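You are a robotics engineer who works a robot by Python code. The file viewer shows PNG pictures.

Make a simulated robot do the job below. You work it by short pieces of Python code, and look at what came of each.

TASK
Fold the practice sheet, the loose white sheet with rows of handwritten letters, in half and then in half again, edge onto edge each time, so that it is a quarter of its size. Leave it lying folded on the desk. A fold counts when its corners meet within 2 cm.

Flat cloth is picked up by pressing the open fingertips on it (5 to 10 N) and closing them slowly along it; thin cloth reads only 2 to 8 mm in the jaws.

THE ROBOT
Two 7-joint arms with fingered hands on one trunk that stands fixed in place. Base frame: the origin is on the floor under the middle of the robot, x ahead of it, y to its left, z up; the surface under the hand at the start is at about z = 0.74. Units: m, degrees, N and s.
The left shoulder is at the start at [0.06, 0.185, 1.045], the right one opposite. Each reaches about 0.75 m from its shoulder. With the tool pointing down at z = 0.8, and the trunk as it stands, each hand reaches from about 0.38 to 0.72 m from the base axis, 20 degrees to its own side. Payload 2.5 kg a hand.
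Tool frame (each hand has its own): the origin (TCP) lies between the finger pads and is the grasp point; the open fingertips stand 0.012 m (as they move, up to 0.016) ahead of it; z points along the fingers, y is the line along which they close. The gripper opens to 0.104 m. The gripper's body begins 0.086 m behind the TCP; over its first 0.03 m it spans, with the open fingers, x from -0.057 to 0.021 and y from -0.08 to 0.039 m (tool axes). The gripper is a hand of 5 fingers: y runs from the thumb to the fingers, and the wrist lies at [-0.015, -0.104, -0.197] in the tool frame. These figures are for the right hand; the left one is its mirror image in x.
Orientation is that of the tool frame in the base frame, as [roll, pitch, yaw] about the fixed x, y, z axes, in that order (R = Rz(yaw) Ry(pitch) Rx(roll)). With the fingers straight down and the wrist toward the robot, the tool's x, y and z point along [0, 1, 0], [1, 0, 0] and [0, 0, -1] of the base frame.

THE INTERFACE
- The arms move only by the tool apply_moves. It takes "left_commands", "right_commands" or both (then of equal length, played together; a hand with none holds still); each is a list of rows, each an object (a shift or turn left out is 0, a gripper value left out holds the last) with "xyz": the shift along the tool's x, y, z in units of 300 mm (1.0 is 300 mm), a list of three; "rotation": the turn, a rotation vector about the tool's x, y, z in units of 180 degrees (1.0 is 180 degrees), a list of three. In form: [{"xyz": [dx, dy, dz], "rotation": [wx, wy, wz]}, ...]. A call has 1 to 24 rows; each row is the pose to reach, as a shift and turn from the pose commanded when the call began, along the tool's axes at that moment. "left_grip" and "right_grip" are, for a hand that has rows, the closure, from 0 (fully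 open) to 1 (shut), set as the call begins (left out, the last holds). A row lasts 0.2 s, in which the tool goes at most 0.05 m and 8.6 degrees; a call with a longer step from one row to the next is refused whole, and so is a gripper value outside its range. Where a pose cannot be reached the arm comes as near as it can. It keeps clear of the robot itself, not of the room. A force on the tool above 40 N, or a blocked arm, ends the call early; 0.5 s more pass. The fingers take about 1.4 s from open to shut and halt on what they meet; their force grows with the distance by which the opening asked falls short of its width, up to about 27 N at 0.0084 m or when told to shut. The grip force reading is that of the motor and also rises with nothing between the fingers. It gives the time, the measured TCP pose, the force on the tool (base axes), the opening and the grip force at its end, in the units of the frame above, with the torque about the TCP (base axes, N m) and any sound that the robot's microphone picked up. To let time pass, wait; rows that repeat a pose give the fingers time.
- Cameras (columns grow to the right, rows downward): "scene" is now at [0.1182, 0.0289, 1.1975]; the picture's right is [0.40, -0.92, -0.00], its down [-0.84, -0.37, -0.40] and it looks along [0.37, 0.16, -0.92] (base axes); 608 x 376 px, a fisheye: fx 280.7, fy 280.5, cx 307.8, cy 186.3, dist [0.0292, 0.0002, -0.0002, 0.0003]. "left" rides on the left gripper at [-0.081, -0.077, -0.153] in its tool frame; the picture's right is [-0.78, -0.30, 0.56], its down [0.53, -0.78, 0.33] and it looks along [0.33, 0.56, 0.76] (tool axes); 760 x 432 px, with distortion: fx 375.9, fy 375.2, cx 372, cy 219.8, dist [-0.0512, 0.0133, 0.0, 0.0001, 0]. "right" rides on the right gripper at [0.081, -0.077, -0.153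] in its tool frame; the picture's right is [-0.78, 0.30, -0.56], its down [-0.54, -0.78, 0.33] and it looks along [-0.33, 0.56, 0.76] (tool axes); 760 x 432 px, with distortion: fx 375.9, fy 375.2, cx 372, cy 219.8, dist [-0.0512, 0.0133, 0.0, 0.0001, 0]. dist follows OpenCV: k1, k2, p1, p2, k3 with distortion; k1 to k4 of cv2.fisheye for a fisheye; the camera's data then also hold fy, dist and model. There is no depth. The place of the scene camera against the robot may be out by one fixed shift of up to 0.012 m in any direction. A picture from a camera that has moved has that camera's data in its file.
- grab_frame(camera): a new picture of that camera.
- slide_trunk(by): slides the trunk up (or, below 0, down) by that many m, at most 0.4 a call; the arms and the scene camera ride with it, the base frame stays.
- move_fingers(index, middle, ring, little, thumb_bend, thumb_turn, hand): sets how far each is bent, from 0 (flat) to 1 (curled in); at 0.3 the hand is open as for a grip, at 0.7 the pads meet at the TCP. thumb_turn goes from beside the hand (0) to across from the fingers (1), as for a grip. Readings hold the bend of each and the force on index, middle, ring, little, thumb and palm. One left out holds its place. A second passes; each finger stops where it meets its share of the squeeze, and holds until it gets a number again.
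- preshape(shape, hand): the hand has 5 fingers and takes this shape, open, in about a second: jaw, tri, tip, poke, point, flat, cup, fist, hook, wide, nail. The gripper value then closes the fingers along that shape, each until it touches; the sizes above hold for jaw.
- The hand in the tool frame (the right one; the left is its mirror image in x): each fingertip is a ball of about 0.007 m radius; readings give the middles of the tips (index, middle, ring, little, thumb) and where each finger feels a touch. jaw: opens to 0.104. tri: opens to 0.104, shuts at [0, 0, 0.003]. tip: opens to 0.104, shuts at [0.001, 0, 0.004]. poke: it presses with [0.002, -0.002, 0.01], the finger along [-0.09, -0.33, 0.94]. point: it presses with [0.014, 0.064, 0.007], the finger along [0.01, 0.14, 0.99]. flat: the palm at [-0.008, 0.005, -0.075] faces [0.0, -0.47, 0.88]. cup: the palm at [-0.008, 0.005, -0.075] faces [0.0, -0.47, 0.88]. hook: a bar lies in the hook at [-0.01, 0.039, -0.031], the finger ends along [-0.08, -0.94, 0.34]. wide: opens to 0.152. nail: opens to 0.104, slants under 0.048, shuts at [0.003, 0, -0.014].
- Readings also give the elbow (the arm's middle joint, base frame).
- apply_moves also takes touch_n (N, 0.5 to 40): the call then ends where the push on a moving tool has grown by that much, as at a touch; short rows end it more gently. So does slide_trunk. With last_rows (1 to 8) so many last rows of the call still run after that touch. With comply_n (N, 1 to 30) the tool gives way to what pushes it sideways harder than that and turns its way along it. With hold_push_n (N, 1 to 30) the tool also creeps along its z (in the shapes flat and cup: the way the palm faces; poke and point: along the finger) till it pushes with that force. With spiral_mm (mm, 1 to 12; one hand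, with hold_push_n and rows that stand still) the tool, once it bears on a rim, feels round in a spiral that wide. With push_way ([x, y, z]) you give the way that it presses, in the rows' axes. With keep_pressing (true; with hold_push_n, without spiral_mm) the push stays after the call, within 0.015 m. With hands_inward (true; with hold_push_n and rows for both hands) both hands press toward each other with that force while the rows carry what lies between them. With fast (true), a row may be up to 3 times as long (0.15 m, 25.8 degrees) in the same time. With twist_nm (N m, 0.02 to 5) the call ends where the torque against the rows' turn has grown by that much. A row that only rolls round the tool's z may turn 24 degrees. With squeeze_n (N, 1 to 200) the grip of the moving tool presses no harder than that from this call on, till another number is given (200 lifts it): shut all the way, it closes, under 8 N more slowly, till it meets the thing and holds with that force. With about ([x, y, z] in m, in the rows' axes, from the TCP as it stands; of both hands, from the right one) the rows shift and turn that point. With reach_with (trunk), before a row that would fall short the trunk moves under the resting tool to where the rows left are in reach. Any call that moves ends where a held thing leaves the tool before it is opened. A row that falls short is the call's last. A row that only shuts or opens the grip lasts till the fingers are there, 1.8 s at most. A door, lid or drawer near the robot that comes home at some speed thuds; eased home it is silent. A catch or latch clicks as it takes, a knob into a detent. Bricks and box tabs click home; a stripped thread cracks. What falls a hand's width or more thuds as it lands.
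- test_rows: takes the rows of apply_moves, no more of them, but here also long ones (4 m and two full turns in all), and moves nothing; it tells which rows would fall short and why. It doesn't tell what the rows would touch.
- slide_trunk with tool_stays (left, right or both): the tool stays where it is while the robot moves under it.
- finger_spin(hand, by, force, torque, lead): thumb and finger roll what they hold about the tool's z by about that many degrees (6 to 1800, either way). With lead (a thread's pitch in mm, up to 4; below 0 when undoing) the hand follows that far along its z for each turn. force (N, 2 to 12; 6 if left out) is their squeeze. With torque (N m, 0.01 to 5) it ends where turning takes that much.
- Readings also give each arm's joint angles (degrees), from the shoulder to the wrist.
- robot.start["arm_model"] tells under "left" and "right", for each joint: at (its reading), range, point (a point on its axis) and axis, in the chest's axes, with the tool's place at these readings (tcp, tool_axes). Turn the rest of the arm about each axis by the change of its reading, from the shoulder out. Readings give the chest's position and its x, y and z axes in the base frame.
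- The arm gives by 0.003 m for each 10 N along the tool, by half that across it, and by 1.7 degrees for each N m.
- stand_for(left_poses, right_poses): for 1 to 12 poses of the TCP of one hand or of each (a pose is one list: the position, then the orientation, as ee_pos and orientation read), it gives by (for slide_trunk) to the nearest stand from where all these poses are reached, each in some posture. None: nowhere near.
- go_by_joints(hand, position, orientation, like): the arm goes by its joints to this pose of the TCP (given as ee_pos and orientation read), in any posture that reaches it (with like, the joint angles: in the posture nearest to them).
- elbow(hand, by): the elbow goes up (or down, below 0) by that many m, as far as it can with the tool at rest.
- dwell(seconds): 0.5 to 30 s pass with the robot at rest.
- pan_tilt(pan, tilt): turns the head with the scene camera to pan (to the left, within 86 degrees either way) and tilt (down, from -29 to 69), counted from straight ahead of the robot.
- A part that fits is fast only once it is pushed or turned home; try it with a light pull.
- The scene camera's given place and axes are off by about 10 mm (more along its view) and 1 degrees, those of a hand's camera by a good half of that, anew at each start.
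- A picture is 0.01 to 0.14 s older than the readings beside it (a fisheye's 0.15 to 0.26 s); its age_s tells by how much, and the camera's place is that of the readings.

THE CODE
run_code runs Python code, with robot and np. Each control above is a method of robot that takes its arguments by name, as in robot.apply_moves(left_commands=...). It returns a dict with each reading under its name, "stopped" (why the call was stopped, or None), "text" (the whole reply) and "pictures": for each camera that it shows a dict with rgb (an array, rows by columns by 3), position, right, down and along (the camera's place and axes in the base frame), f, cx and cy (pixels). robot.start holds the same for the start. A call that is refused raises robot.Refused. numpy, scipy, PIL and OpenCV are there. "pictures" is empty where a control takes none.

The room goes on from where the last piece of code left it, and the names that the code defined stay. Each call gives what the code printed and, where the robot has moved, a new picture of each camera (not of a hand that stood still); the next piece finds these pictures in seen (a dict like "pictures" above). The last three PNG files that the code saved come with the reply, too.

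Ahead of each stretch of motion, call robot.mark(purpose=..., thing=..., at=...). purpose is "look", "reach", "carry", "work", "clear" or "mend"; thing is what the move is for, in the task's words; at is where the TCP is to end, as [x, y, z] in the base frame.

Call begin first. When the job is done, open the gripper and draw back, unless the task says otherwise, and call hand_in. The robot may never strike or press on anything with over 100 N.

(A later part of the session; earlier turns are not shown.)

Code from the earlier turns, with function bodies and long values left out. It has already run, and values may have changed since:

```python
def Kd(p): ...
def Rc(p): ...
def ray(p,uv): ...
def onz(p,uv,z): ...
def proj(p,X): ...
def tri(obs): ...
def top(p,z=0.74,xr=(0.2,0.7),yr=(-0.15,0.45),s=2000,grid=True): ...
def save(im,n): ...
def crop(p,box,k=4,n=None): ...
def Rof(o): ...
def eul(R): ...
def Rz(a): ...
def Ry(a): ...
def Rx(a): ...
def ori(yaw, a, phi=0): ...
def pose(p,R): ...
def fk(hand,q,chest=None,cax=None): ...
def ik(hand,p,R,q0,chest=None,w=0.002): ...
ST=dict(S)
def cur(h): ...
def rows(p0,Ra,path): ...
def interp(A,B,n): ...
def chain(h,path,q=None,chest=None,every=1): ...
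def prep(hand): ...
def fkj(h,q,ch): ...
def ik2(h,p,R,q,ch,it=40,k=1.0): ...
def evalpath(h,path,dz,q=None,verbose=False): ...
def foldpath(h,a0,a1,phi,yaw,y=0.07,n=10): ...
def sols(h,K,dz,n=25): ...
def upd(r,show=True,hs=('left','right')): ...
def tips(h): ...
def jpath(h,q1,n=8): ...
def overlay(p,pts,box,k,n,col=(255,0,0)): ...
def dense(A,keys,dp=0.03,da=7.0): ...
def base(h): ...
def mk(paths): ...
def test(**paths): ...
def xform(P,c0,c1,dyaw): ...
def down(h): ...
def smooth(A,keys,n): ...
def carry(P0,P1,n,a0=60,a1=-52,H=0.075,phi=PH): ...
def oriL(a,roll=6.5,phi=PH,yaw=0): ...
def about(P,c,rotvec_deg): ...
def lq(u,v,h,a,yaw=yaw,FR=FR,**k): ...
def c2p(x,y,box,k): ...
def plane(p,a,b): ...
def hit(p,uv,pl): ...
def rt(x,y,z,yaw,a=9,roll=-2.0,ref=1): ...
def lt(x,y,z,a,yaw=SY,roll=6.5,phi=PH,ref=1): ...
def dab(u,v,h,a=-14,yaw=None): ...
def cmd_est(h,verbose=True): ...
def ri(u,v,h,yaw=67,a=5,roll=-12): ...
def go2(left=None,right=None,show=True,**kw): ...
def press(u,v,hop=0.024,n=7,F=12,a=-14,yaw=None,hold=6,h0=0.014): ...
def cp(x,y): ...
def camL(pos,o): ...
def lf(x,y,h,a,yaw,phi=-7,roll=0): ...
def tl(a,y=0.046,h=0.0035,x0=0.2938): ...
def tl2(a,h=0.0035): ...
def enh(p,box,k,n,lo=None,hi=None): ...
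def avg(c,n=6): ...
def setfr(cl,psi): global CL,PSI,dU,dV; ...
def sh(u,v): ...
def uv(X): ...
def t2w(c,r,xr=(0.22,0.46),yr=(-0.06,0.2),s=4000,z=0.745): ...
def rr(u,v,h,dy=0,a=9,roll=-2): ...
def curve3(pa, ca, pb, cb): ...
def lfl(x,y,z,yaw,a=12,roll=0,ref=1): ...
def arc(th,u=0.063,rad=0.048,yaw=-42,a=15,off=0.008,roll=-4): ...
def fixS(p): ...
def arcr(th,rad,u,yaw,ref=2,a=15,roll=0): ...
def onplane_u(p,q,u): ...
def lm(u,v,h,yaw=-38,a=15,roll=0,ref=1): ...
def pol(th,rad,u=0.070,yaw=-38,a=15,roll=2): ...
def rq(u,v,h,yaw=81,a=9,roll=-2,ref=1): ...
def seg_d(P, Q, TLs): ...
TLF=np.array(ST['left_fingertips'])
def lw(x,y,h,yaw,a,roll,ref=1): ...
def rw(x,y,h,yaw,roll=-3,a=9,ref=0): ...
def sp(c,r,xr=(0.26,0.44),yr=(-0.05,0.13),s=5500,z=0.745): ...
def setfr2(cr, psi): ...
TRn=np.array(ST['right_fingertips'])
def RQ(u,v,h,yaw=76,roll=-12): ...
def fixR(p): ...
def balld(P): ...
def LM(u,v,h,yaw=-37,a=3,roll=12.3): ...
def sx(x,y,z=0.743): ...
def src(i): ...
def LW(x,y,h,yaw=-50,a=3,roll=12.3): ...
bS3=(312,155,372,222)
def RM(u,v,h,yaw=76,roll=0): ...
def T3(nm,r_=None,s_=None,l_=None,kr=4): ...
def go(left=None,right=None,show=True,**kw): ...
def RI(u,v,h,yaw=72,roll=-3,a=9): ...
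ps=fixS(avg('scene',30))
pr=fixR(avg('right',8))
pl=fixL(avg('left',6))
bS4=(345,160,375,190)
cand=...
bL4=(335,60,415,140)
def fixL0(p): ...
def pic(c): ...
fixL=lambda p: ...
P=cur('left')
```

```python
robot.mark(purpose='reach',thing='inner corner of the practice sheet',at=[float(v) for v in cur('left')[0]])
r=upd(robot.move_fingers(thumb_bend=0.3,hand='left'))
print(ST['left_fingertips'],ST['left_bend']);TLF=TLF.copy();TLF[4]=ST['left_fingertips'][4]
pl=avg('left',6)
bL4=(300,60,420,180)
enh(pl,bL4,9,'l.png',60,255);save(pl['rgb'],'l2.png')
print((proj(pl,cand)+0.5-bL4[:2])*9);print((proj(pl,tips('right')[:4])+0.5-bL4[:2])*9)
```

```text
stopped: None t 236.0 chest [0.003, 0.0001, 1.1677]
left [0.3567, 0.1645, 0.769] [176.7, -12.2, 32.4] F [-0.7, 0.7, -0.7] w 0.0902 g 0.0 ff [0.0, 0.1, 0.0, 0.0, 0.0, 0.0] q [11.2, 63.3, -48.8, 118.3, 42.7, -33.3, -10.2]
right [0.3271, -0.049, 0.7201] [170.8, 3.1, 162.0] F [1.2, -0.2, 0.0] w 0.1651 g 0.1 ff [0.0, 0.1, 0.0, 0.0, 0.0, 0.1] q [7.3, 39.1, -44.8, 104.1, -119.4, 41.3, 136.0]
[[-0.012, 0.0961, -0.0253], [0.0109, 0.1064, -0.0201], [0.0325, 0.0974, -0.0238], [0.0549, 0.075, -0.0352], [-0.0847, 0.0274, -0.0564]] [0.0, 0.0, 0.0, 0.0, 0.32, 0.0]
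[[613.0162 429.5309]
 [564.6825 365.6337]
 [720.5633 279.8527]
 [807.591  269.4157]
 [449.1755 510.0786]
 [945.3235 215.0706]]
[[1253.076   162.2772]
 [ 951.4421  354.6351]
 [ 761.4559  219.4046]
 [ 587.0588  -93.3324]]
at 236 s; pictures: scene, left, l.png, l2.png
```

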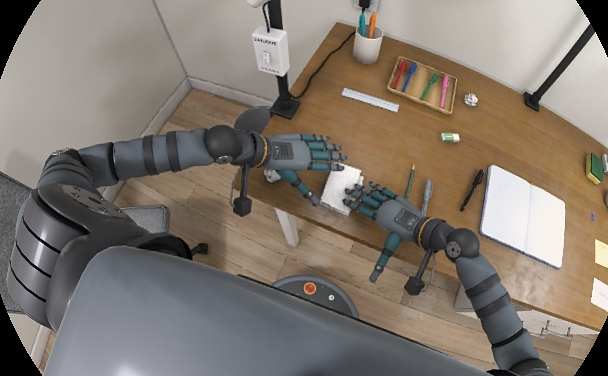

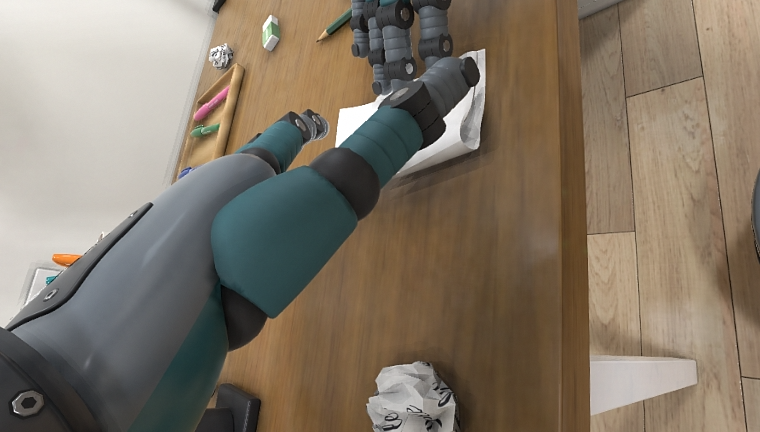

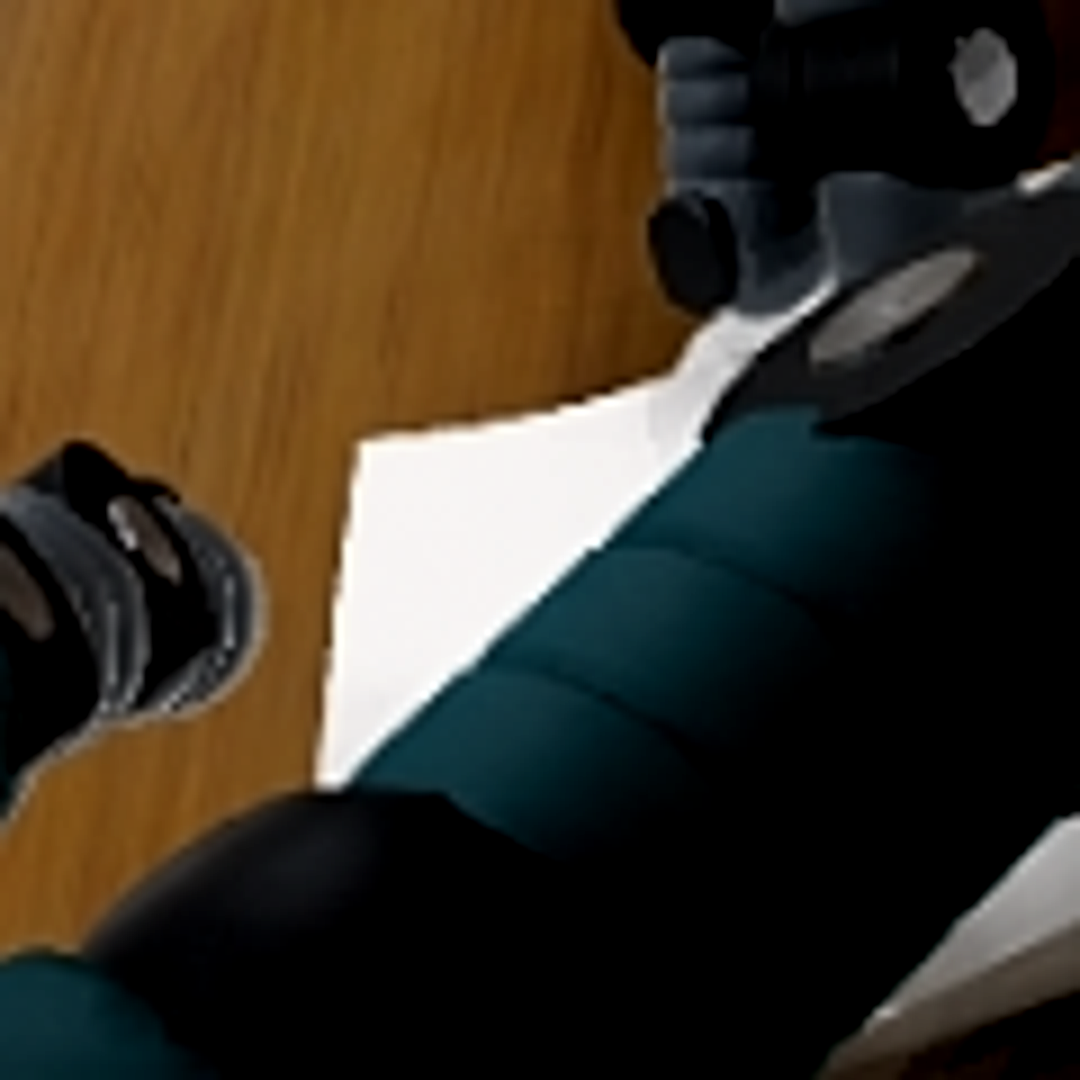

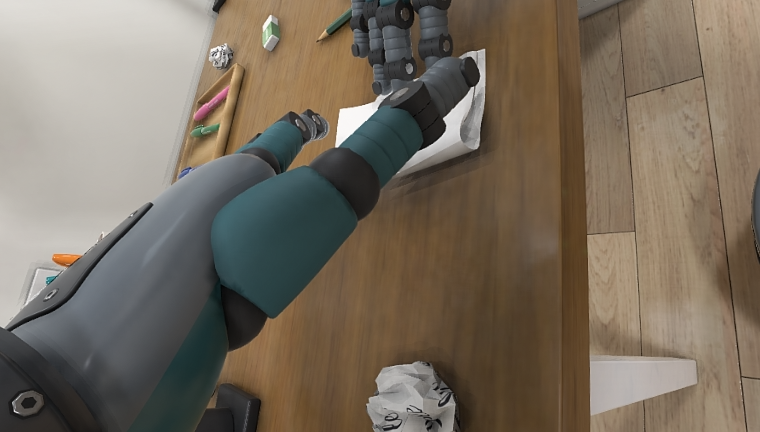

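```python
for z in (0.742,0.746,0.75): print(uv(onz(pl,[c2p(718,312,bL4,9),c2p(680,370,bL4,9)],z)))
LLx,e=tri([(pl,c2p(358,440,bL4,9)),(ps,c2p(797,245,bS3,16))]);print('LL',uv(LLx),e)
def LI(u,v,h,yaw=-85,a=18,roll=14): return lm(u,v,h,yaw,a,roll,ref=0)
def segs(P,TT,side):
    # centre lines of the four fingers, tip to about the middle joint
    d=np.array([0,0.78,0.62]);return np.array([[P[0]+P[1]@(TT[i]-s*d) for s in np.linspace(0,0.055,12)] for i in range(4)])
def mind(Pr,Pl):
    a=segs(Pr,TRn,1).reshape(-1,3);b=segs(Pl,TLF,-1).reshape(-1,3);D=np.linalg.norm(a[:,None]-b[None],axis=2);i,j=np.unravel_index(D.argmin(),D.shape);return round(float(D.min()),4),int(i//12),int(j//12)
for yaw in(-75,-85,-92):
  for a_,ro in((15,13),(20,13),(20,17)):
    P=LI(0.076,-0.003,0.007,yaw,a_,ro);X=uv(P[0]+TLF@P[1].T)
    print(yaw,a_,ro,np.round(X[1],3),np.round(X[4],3),[mind(RI(0.023,0.018,0.007,72,r_),P) for r_ in(-3,-12,-18)],balld(P))
A=base('left');P=LI(0.076,-0.003,0.007,-85,20,15)
test(left=smooth(A,[LI(0.08,0.005,0.045,-80,17,15),P],10))
```

```text
[[ 0.0854 -0.0094  0.002 ]
 [ 0.0897 -0.0058  0.002 ]]
[[ 0.081  -0.0047  0.006 ]
 [ 0.0852 -0.0013  0.006 ]]
[[ 0.0765 -0.0001  0.01  ]
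 [ 0.0806  0.0033  0.01  ]]
LL [[0.1032 0.0046 0.0228]] [array([ 1.5, -1.2]), array([-0.2, -0.6])]
-75 15 13 [ 0.101 -0.011  0.01 ] [-0.009  0.058  0.003] [(0.0104, 2, 0), (0.0133, 2, 0), (0.0163, 2, 0)] 0.085
-75 20 13 [ 0.1   -0.012  0.011] [-0.007  0.059 -0.003] [(0.0107, 2, 0), (0.0142, 2, 0), (0.0174, 2, 0)] 0.07
-75 20 17 [ 0.1   -0.012  0.013] [-0.006  0.059 -0.008] [(0.0105, 2, 0), (0.014, 2, 0), (0.0172, 2, 0)] 0.07
-85 15 13 [ 0.099 -0.016  0.01 ] [0.003 0.072 0.003] [(0.012, 2, 0), (0.0151, 2, 0), (0.0182, 2, 0)] 0.1
-85 20 13 [ 0.099 -0.016  0.011] [ 0.005  0.073 -0.003] [(0.0124, 2, 0), (0.0157, 2, 0), (0.0192, 2, 0)] 0.09
-85 20 17 [ 0.098 -0.016  0.013] [ 0.006  0.073 -0.008] [(0.0122, 2, 0), (0.0156, 2, 0), (0.019, 2, 0)] 0.087
-92 15 13 [ 0.097 -0.018  0.01 ] [0.013 0.08  0.003] [(0.013, 2, 0), (0.0161, 2, 0), (0.0195, 2, 0)] 0.115
-92 20 13 [ 0.097 -0.018  0.011] [ 0.015  0.081 -0.003] [(0.0132, 2, 0), (0.0167, 2, 0), (0.0202, 2, 0)] 0.107
-92 20 17 [ 0.097 -0.018  0.013] [ 0.015  0.081 -0.008] [(0.0131, 2, 0), (0.0166, 2, 0), (0.02, 2, 0)] 0.104
every row is in reach
left fingertips at the last pose, as now bent (base frame): [[0.397, 0.022, 0.748], [0.42, 0.013, 0.753], [0.44, 0.023, 0.759], [0.458, 0.051, 0.768], [0.318, 0.091, 0.734]]
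at 236 s; pictures: scene
```

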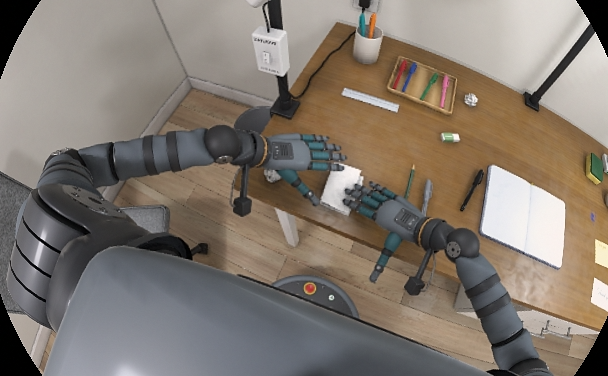

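```python
for yaw in(-88,-96):
  for a_,ro in((0,14),(-6,16),(-12,18)):
    P=LI(0.080,-0.004,0.007,yaw,a_,ro);X=uv(P[0]+TLF@P[1].T)
    t=robot.test_rows(**mk({'left':smooth(A,[LI(0.08,0.005,0.045,yaw+5,a_,ro),P],12)}))['text'].split('\n')[0]
    print(yaw,a_,ro,np.round(X[1],3),np.round(X[4],3),[mind(RI(0.023,0.018,0.007,72,r_),P) for r_ in(-3,-12,-18)],balld(P),t[:150], P[0]+P[1]@[0.015,-0.104,-0.197])
P=RI(0.023,0.018,0.003,72,-16);print(P[0]+TRn@P[1].T)
```

```text
-88 0 14 [ 0.103 -0.017  0.007] [0.007 0.069 0.02 ] [(0.0155, 2, 0), (0.0168, 2, 0), (0.0189, 2, 0)] 0.141 every row is in reach [0.3788 0.2207 0.9206]
-88 -6 16 [ 0.103 -0.016  0.007] [0.004 0.066 0.024] [(0.015, 2, 0), (0.0158, 2, 0), (0.0173, 2, 0)] 0.153 every row is in reach [0.3679 0.2012 0.9391]
-88 -12 18 [ 0.104 -0.015  0.007] [0.001 0.061 0.027] [(0.0147, 2, 0), (0.0148, 2, 0), (0.0157, 2, 0)] 0.164 every row is in reach [0.3565 0.1797 0.9549]
-96 0 14 [ 0.101 -0.02   0.007] [0.017 0.079 0.02 ] [(0.0166, 2, 0), (0.0184, 2, 0), (0.0206, 2, 0)] 0.152 every row is in reach [0.4067 0.2219 0.9206]
-96 -6 16 [ 0.101 -0.019  0.007] [0.014 0.076 0.024] [(0.0161, 2, 0), (0.0173, 2, 0), (0.0193, 2, 0)] 0.161 every row is in reach [0.3932 0.2041 0.9391]
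-96 -12 18 [ 0.102 -0.019  0.007] [0.011 0.072 0.027] [(0.0156, 2, 0), (0.0162, 2, 0), (0.0176, 2, 0)] 0.171 every row is in reach [0.3789 0.1844 0.9549]
[[ 0.3423  0.0379  0.743 ]
 [ 0.3674  0.0439  0.748 ]
 [ 0.3822  0.0282  0.7574]
 [ 0.3922  0.0017  0.7725]
 [ 0.1978 -0.0668  0.7611]]
at 236 s; pictures: scene
```

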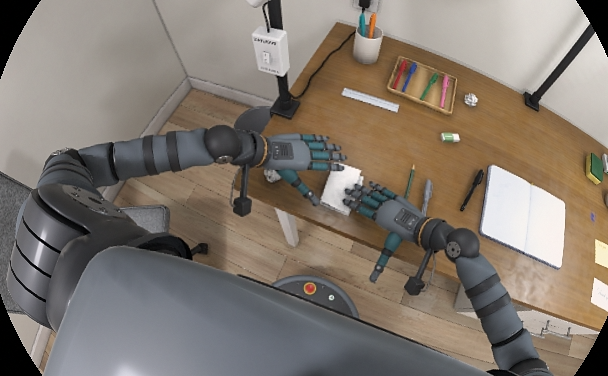

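```python
r=upd(robot.move_fingers(thumb_bend=0.04,hand='left'),show=False)
TLF[4]=ST['left_fingertips'][4];print(TLF[4])
def LI(u,v,h,yaw=-95,a=5,roll=12): return lm(u,v,h,yaw,a,roll,ref=0)
A=base('left');B=base('right');b0=uv(B[0]+B[1]@TRn[0])[0];print(b0)
lp=smooth(A,[LI(0.086,0.028,0.056,-78,4),LI(0.085,0.004,0.047,-92),LI(0.083,-0.003,0.034)],12)
rp=smooth(B,[RI(0.023,0.018,0.009,72,-9),RI(0.023,0.0165,0.003,72,-15),RI(0.023,0.015,-0.001,72,-18)],7)
rp+=[rp[-1]]*(len(lp)-len(rp))
print([mind(p,q)[0] for p,q in zip(rp,lp)]);print([np.round(q[0]+q[1]@TLF[4],3).tolist() for q in lp[::3]]);print(np.round(LI(0.08,-0.004,0.003)[0]+TLF@LI(0.08,-0.004,0.003)[1].T,3))
test(left=lp,right=rp)
```

```text
[-0.1084 -0.0412 -0.0865]
[0.024 0.018 0.011]
[0.0585, 0.0575, 0.0552, 0.0538, 0.0533, 0.0538, 0.0549, 0.0543, 0.0515, 0.0439, 0.0349, 0.0275]
[[0.233, 0.141, 0.828], [0.251, 0.157, 0.826], [0.277, 0.172, 0.828], [0.302, 0.176, 0.821]]
[[0.401 0.022 0.743]
 [0.424 0.008 0.744]
 [0.445 0.016 0.752]
 [0.466 0.038 0.765]
 [0.309 0.172 0.771]]
every row is in reach
left fingertips at the last pose, as now bent (base frame): [[0.403, 0.023, 0.775], [0.426, 0.01, 0.776], [0.447, 0.017, 0.783], [0.469, 0.039, 0.798], [0.312, 0.173, 0.802]]
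right fingertips at the last pose, as now bent (base frame): [[0.343, 0.036, 0.739], [0.366, 0.041, 0.746], [0.382, 0.026, 0.755], [0.392, 0.0, 0.772], [0.197, -0.069, 0.754]]
at 237 s; pictures: scene, left
```

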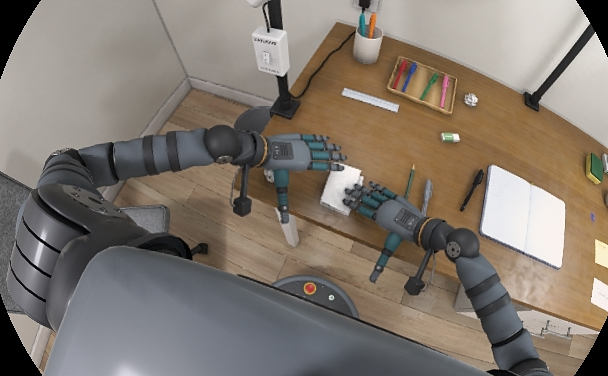

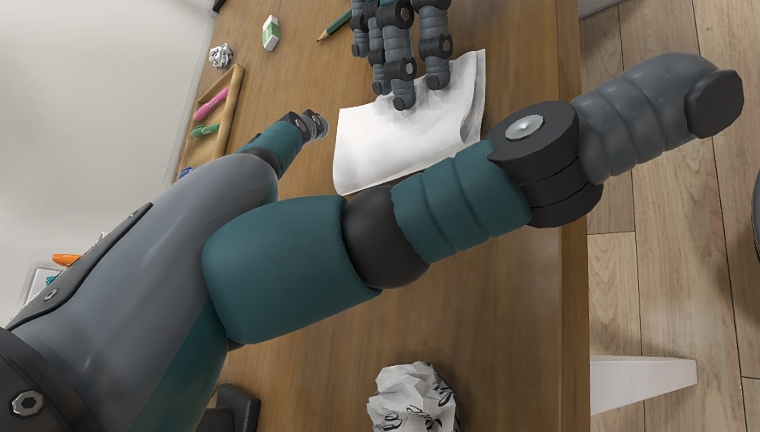

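```python
robot.mark(purpose='reach',thing='inner corner of the practice sheet',at=[float(v) for v in lp[-1][0]])
r=go2(left=lp,right=rp)
print(uv(tips('right'))[:3],ST['right_mean force']);print(uv(tips('left'))[:3])
pr=fixR(avg('right',4));pl=avg('left',4);ps=fixS(avg('scene',12))
bR2=(340,30,540,220);bL3=(280,50,490,200)
enh(pr,bR2,5,'r.png',20,255);enh(ps,bS3,16,'s.png',40,255);enh(pl,bL3,6,'l.png',20,255)
```

```text
stopped: None t 240.1 chest [0.003, -0.0003, 1.1678]
left [0.4286, 0.1135, 0.7458] [174.9, -12.1, -5.2] F [-0.6, 0.8, -0.5] w 0.1671 g 0.0 ff [0.0, 0.0, 0.0, 0.1, 0.1, 0.0] q [37.2, 41.8, -58.6, 80.1, 96.1, -53.0, -86.8]
right [0.3346, -0.0534, 0.7132] [170.1, 18.0, 161.9] F [-0.8, -0.9, 3.8] w 0.1664 g 0.1 ff [0.0, 0.0, 0.0, 0.0, 0.1, 0.0] q [-1.0, 38.0, -42.9, 107.9, -138.6, 32.2, 136.3]
[[0.023  0.0185 0.0054]
 [0.046  0.0193 0.0095]
 [0.0596 0.0026 0.019 ]] [0.15, -0.12, 0.32]
[[ 0.0801 -0.0038  0.0363]
 [ 0.1009 -0.0188  0.0369]
 [ 0.1228 -0.0137  0.0443]]
at 240 s; pictures: scene, right, left, r.png, s.png, l.png
```

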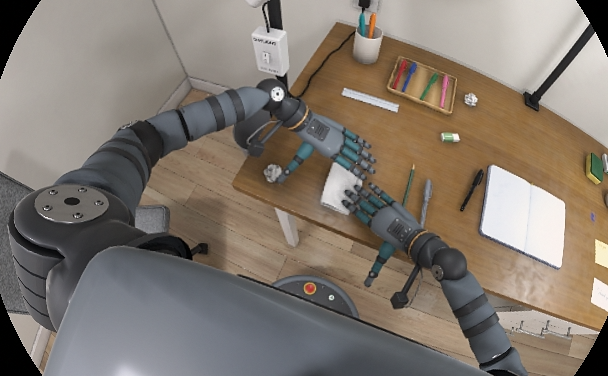

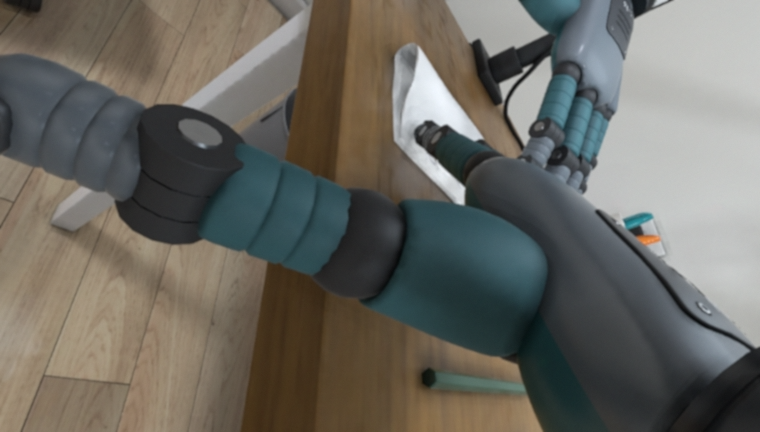

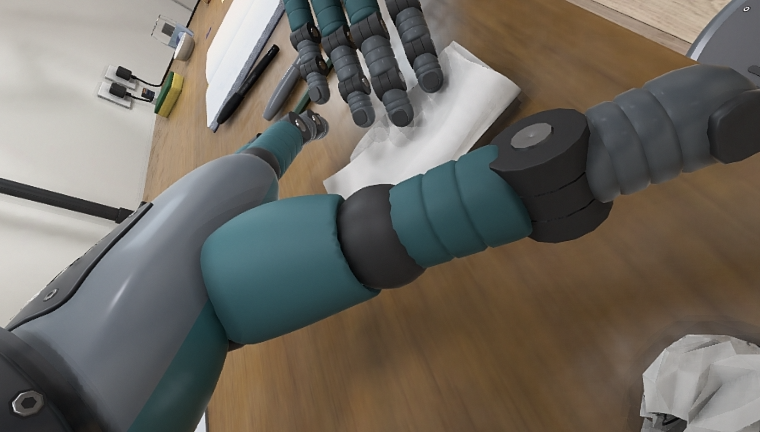

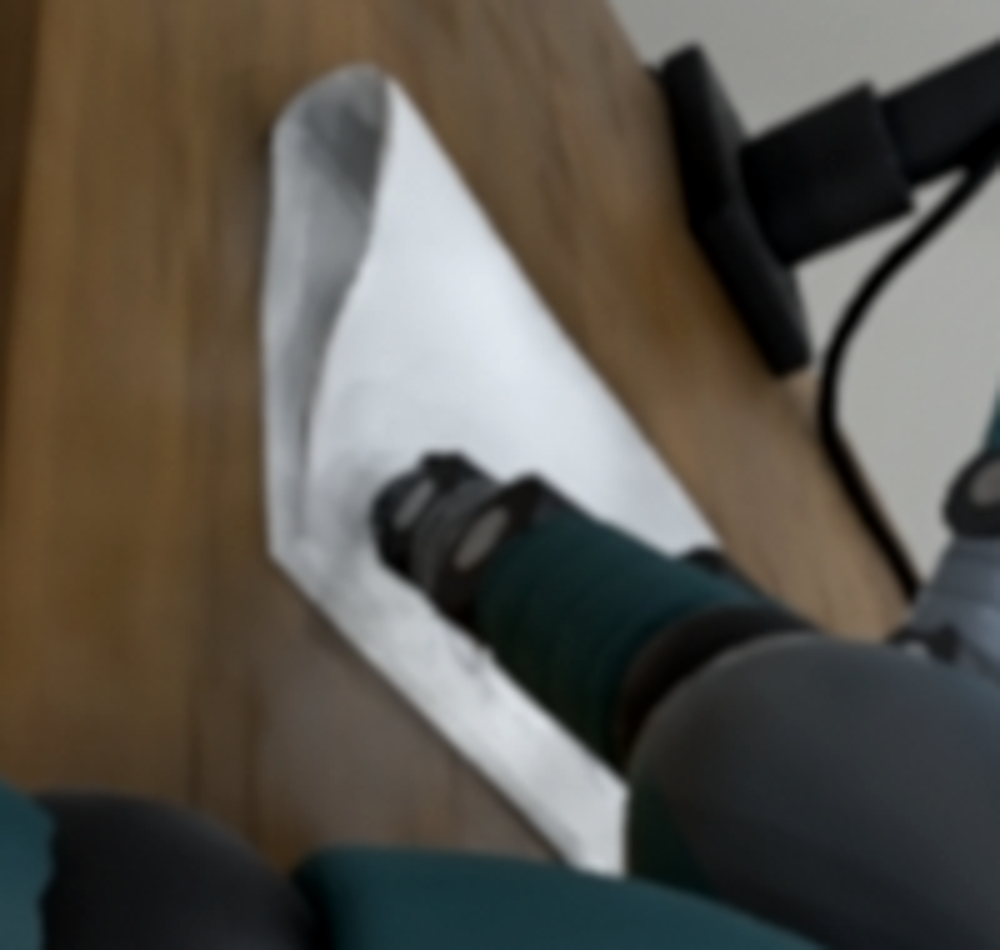

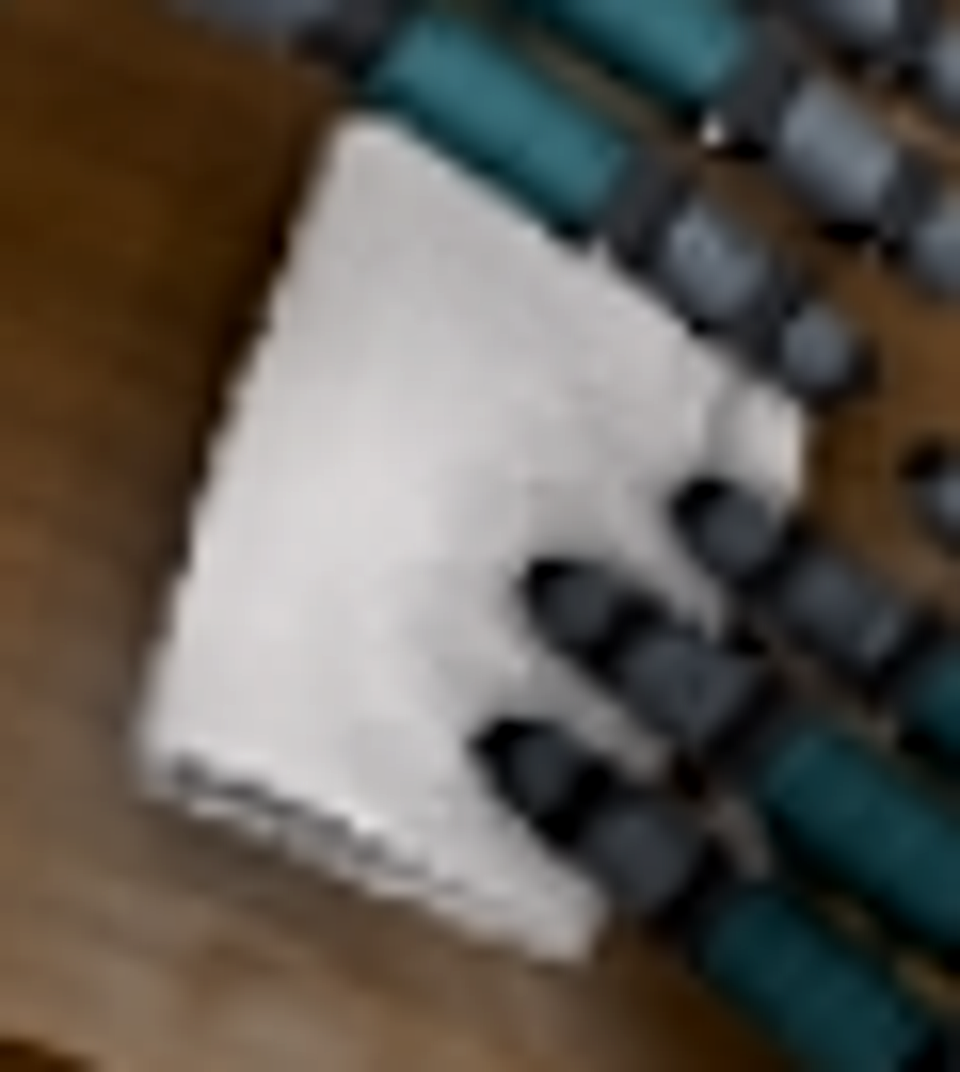

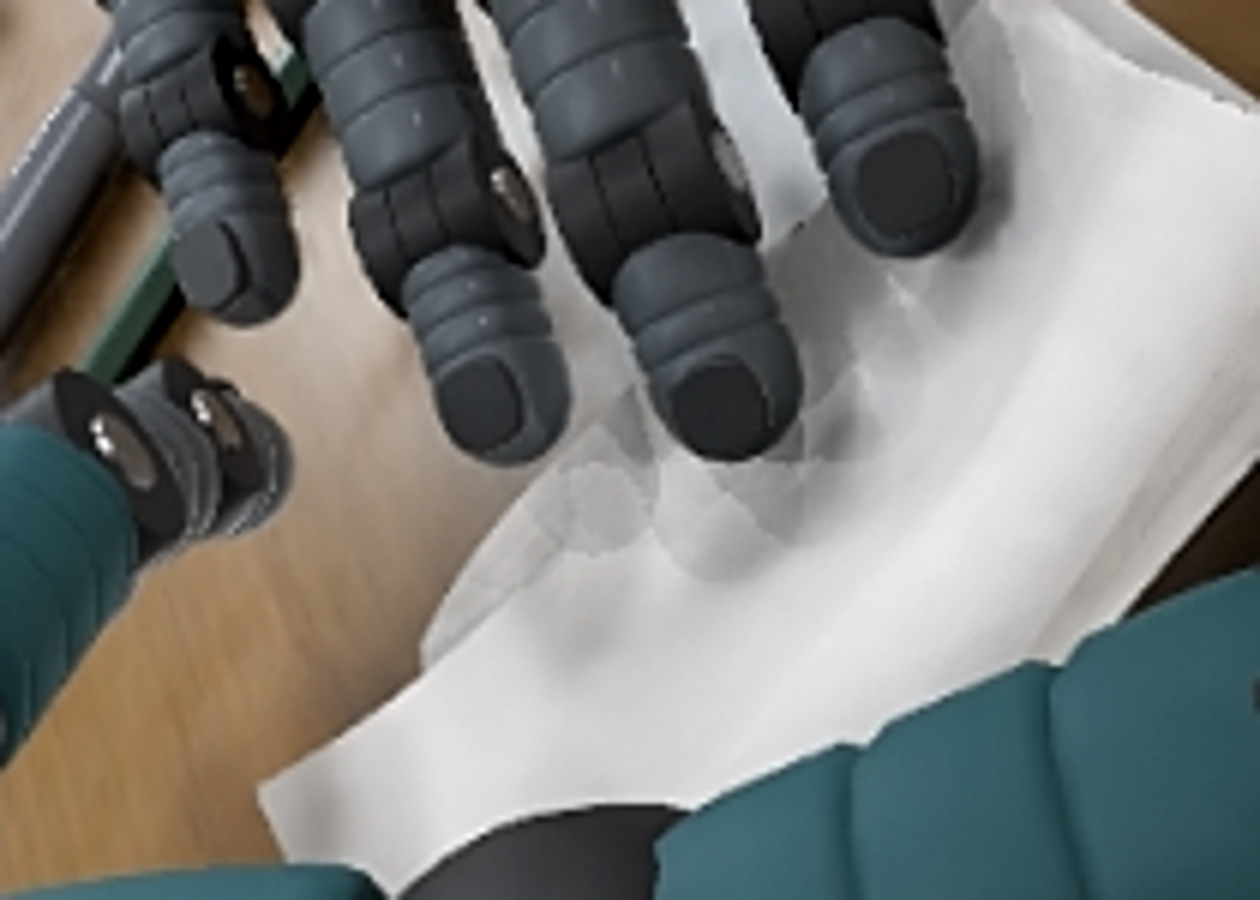

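```python
ULx,e=tri([(pl,c2p(422,648,bL3,6)),(ps,c2p(805,410,bS3,16))]);print('UL',uv(ULx),e)
for z in (0.742,0.746,0.75,0.755,0.76): print(z,np.round(uv(onz(pl,[c2p(*q,bL3,6) for q in [(422,648),(470,555),(535,470),(635,385),(258,790),(422,675),(560,545)]],z))[:,:2],4).tolist())
print((proj(pl,tips('right')[:3])+0.5-bL3[:2])*6,(proj(pl,tips('left')[:1])+0.5-bL3[:2])*6)
cl=[c2p(*q,bL3,6) for q in [(422,648),(470,555),(535,470)]];cs=[c2p(*q,bS3,16) for q in [(800,380),(805,420),(802,490),(785,540)]]
C=curve3(pl,cl,ps,cs);print(uv(C[:,:3]),C[:,3])
```

```text
UL [[ 0.0875 -0.0045  0.0059]] [array([ 2. , -1.3]), array([ 0.2, -0.6])]
0.742 [[0.0912, -0.0118], [0.0803, -0.0146], [0.0685, -0.0136], [0.0545, -0.0072], [0.1193, -0.0235], [0.093, -0.0087], [0.0714, -0.0014]]
0.746 [[0.0892, -0.0054], [0.0786, -0.0081], [0.0672, -0.0072], [0.0536, -0.001], [0.1164, -0.0168], [0.0909, -0.0024], [0.0701, 0.0047]]
0.75 [[0.0872, 0.0009], [0.0769, -0.0017], [0.0659, -0.0008], [0.0528, 0.0052], [0.1136, -0.01], [0.0888, 0.0039], [0.0687, 0.0107]]
0.755 [[0.0847, 0.0089], [0.0748, 0.0064], [0.0643, 0.0073], [0.0517, 0.0131], [0.1099, -0.0016], [0.0863, 0.0117], [0.0669, 0.0183]]
0.76 [[0.0822, 0.0169], [0.0727, 0.0145], [0.0627, 0.0153], [0.0506, 0.0209], [0.1063, 0.0068], [0.0837, 0.0196], [0.0652, 0.0259]]
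[[925.0773 191.4237]
 [741.6882 388.4896]
 [514.6375 389.7272]] [[234.7901 459.7434]]
[[ 0.0884 -0.0029  0.0076]
 [ 0.078  -0.0058  0.0075]
 [ 0.0671 -0.0064  0.0065]] [0.0056 0.0293 0.0146]
at 240 s; pictures: none, as the robot has not moved
```

```python
PRh=base('right')
LP=LI(0.085,-0.002,-0.001,-95,5,16)
lp=[LI(0.0845,-0.003,0.027,-95,5,13),LI(0.085,-0.003,0.019,-95,5,15),LI(0.085,-0.0025,0.012,-95,5,16),LI(0.085,-0.002,0.006,-95,5,16),LI(0.085,-0.002,0.002,-95,5,16),LP,LP,LP]
print([mind(cur('right'),q)[0] for q in lp])
robot.mark(purpose='work',thing='practice sheet: pin the inner corner',at=[float(v) for v in LP[0]])
r=go2(left=lp,right=[PRh]*len(lp))
print(uv(tips('right'))[:3],ST['right_mean force']);print(uv(tips('left'))[:3],ST['left_mean force'],ST['left_touch'])
pr=fixR(avg('right',4));pl=avg('left',4);ps=fixS(avg('scene',12))
bL3=(270,10,500,190)
enh(ps,bS3,16,'s.png',40,255);enh(pl,bL3,5,'l.png',20,255)
```

```text
[0.0268, 0.0257, 0.0258, 0.0269, 0.0283, 0.0294, 0.0294, 0.0294]
stopped: None t 241.9 chest [0.001, 0.0001, 1.17]
left [0.433, 0.1151, 0.7133] [173.9, -16.2, -4.8] F [-0.4, 2.0, 4.6] w 0.1682 g 0.0 ff [0.0, 0.5, 0.0, 0.0, 0.1, 0.0] q [33.8, 39.0, -58.4, 73.6, 99.1, -47.9, -97.7]
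right [0.3346, -0.0533, 0.7132] [170.2, 18.0, 161.9] F [-0.7, -0.1, 3.7] w 0.1667 g 0.0 ff [0.0, 0.0, 0.0, 0.0, 0.0, 0.0] q [-0.9, 37.9, -43.0, 107.6, -138.5, 32.0, 136.2]
[[0.0231 0.0186 0.0052]
 [0.0461 0.0194 0.0093]
 [0.0596 0.0027 0.0189]] [-0.15, -0.4, 4.18]
[[ 0.0822 -0.0031  0.0078]
 [ 0.1036 -0.0168  0.0064]
 [ 0.1249 -0.0113  0.015 ]] [0.01, 1.3, 4.89] [None, [0.009, 0.1055, -0.013], None, None, None]
at 242 s; pictures: scene, left, s.png, l.png
```

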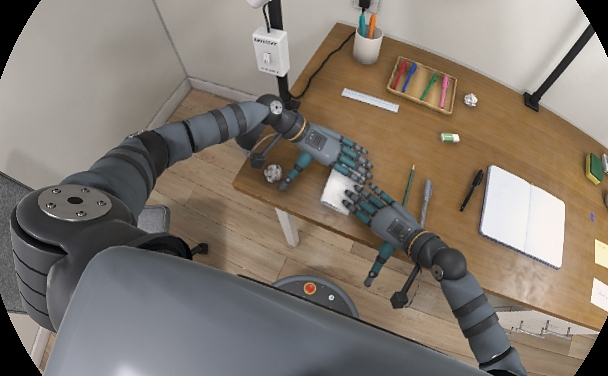

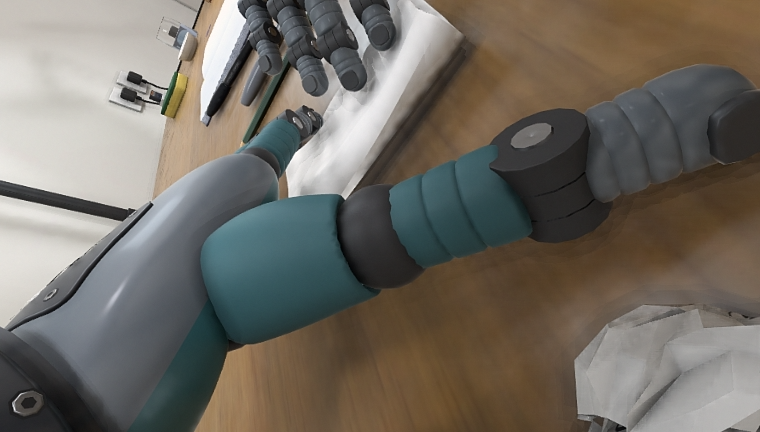

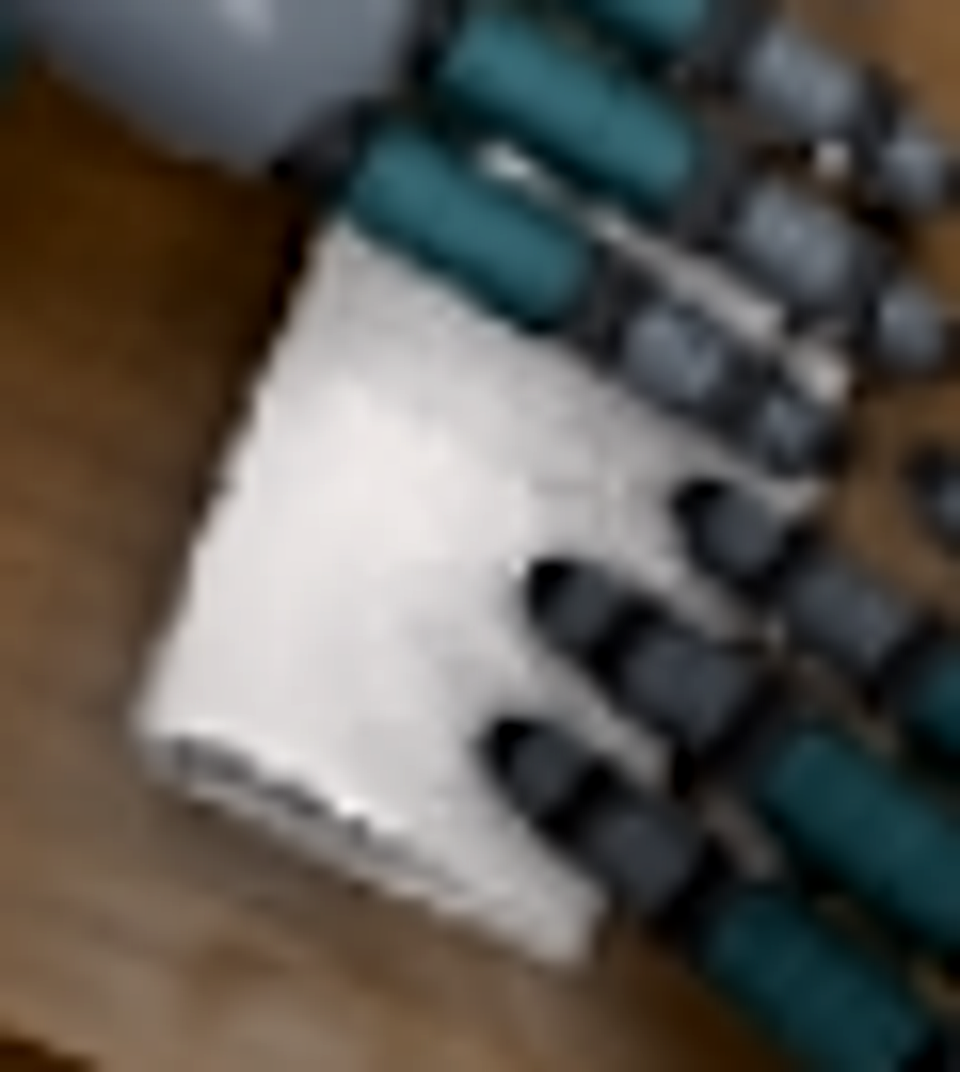

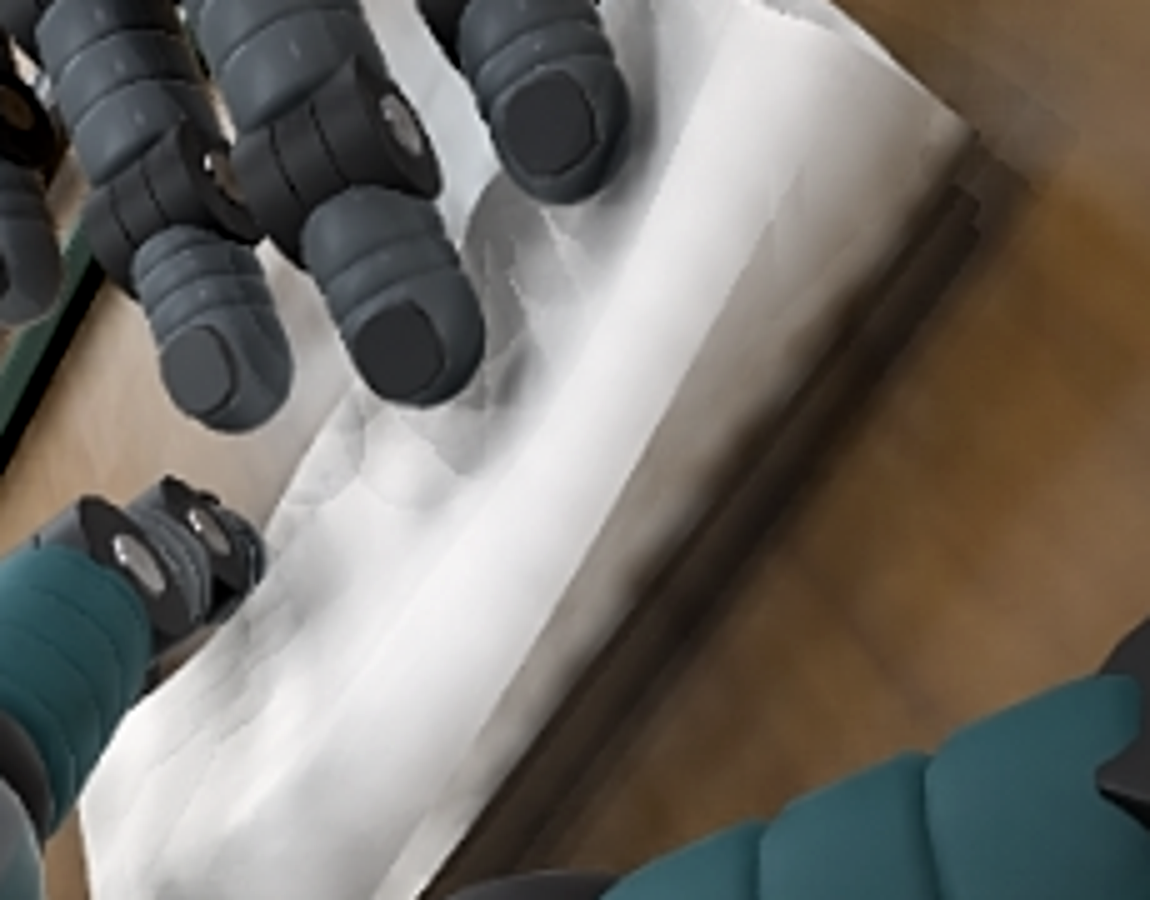

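```python
LP2=LI(0.085,-0.002,-0.0045,-95,5,19)
print(LP2[0]+LP2[1]@TLF[4])
rp=[RI(0.023,0.015,-0.003,72,-18),RI(0.023,0.015,-0.005,72,-19),RI(0.023,0.015,-0.005,72,-19)]+[RI(0.023-0.017*s,0.015-0.002*s,-0.005,72,-19) for s in np.linspace(1/8,1,8)]
rp+=[rp[-1]]*2
print(rp[-1][0]+TRn@rp[-1][1].T)
robot.mark(purpose='mend',thing='practice sheet: roll the first crease back so the layers line up',at=[float(v) for v in rp[-1][0]])
r=go2(left=[LP2]*len(rp),right=rp)
print(uv(tips('right'))[:3],ST['right_mean force']);print(uv(tips('left'))[:3],ST['left_mean force'],ST['left_touch'])
pr=fixR(avg('right',4));pl=avg('left',4);ps=fixS(avg('scene',12))
enh(pr,bR2,5,'r.png',20,255);enh(ps,bS3,16,'s.png',40,255);enh(pl,(270,0,500,200),5,'l.png',20,255)
```

```text
[0.3114 0.1747 0.7509]
[[ 0.3259  0.0312  0.735 ]
 [ 0.3507  0.0372  0.7412]
 [ 0.365   0.0217  0.7516]
 [ 0.3743 -0.0045  0.7675]
 [ 0.1807 -0.0732  0.7476]]
stopped: None t 244.6 chest [0.0011, 0.0, 1.17]
left [0.4358, 0.1135, 0.7127] [173.5, -19.0, -4.8] F [-1.2, 1.1, 7.2] w 0.1683 g 0.7 ff [0.1, 0.9, 0.1, 0.1, 0.0, 0.0] q [32.0, 39.5, -57.3, 74.6, 99.3, -45.7, -100.5]
right [0.3217, -0.0569, 0.7111] [170.0, 19.2, 161.0] F [4.6, 0.2, 5.5] w 0.1694 g 0.1 ff [0.0, 0.1, 0.1, 0.0, 0.1, 0.0] q [-5.5, 38.2, -41.1, 109.5, -142.1, 30.2, 136.8]
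[[ 0.0134  0.0151  0.007 ]
 [ 0.0335  0.0168  0.0075]
 [ 0.0466 -0.      0.0175]] [4.13, 0.55, 5.02]
[[ 0.0818 -0.0055  0.0081]
 [ 0.1041 -0.0187  0.0067]
 [ 0.1254 -0.0125  0.0161]] [-1.27, 1.16, 6.1] [None, [0.0089, 0.1065, -0.016], None, None, None]
at 245 s; pictures: scene, right, r.png, s.png, l.png
```

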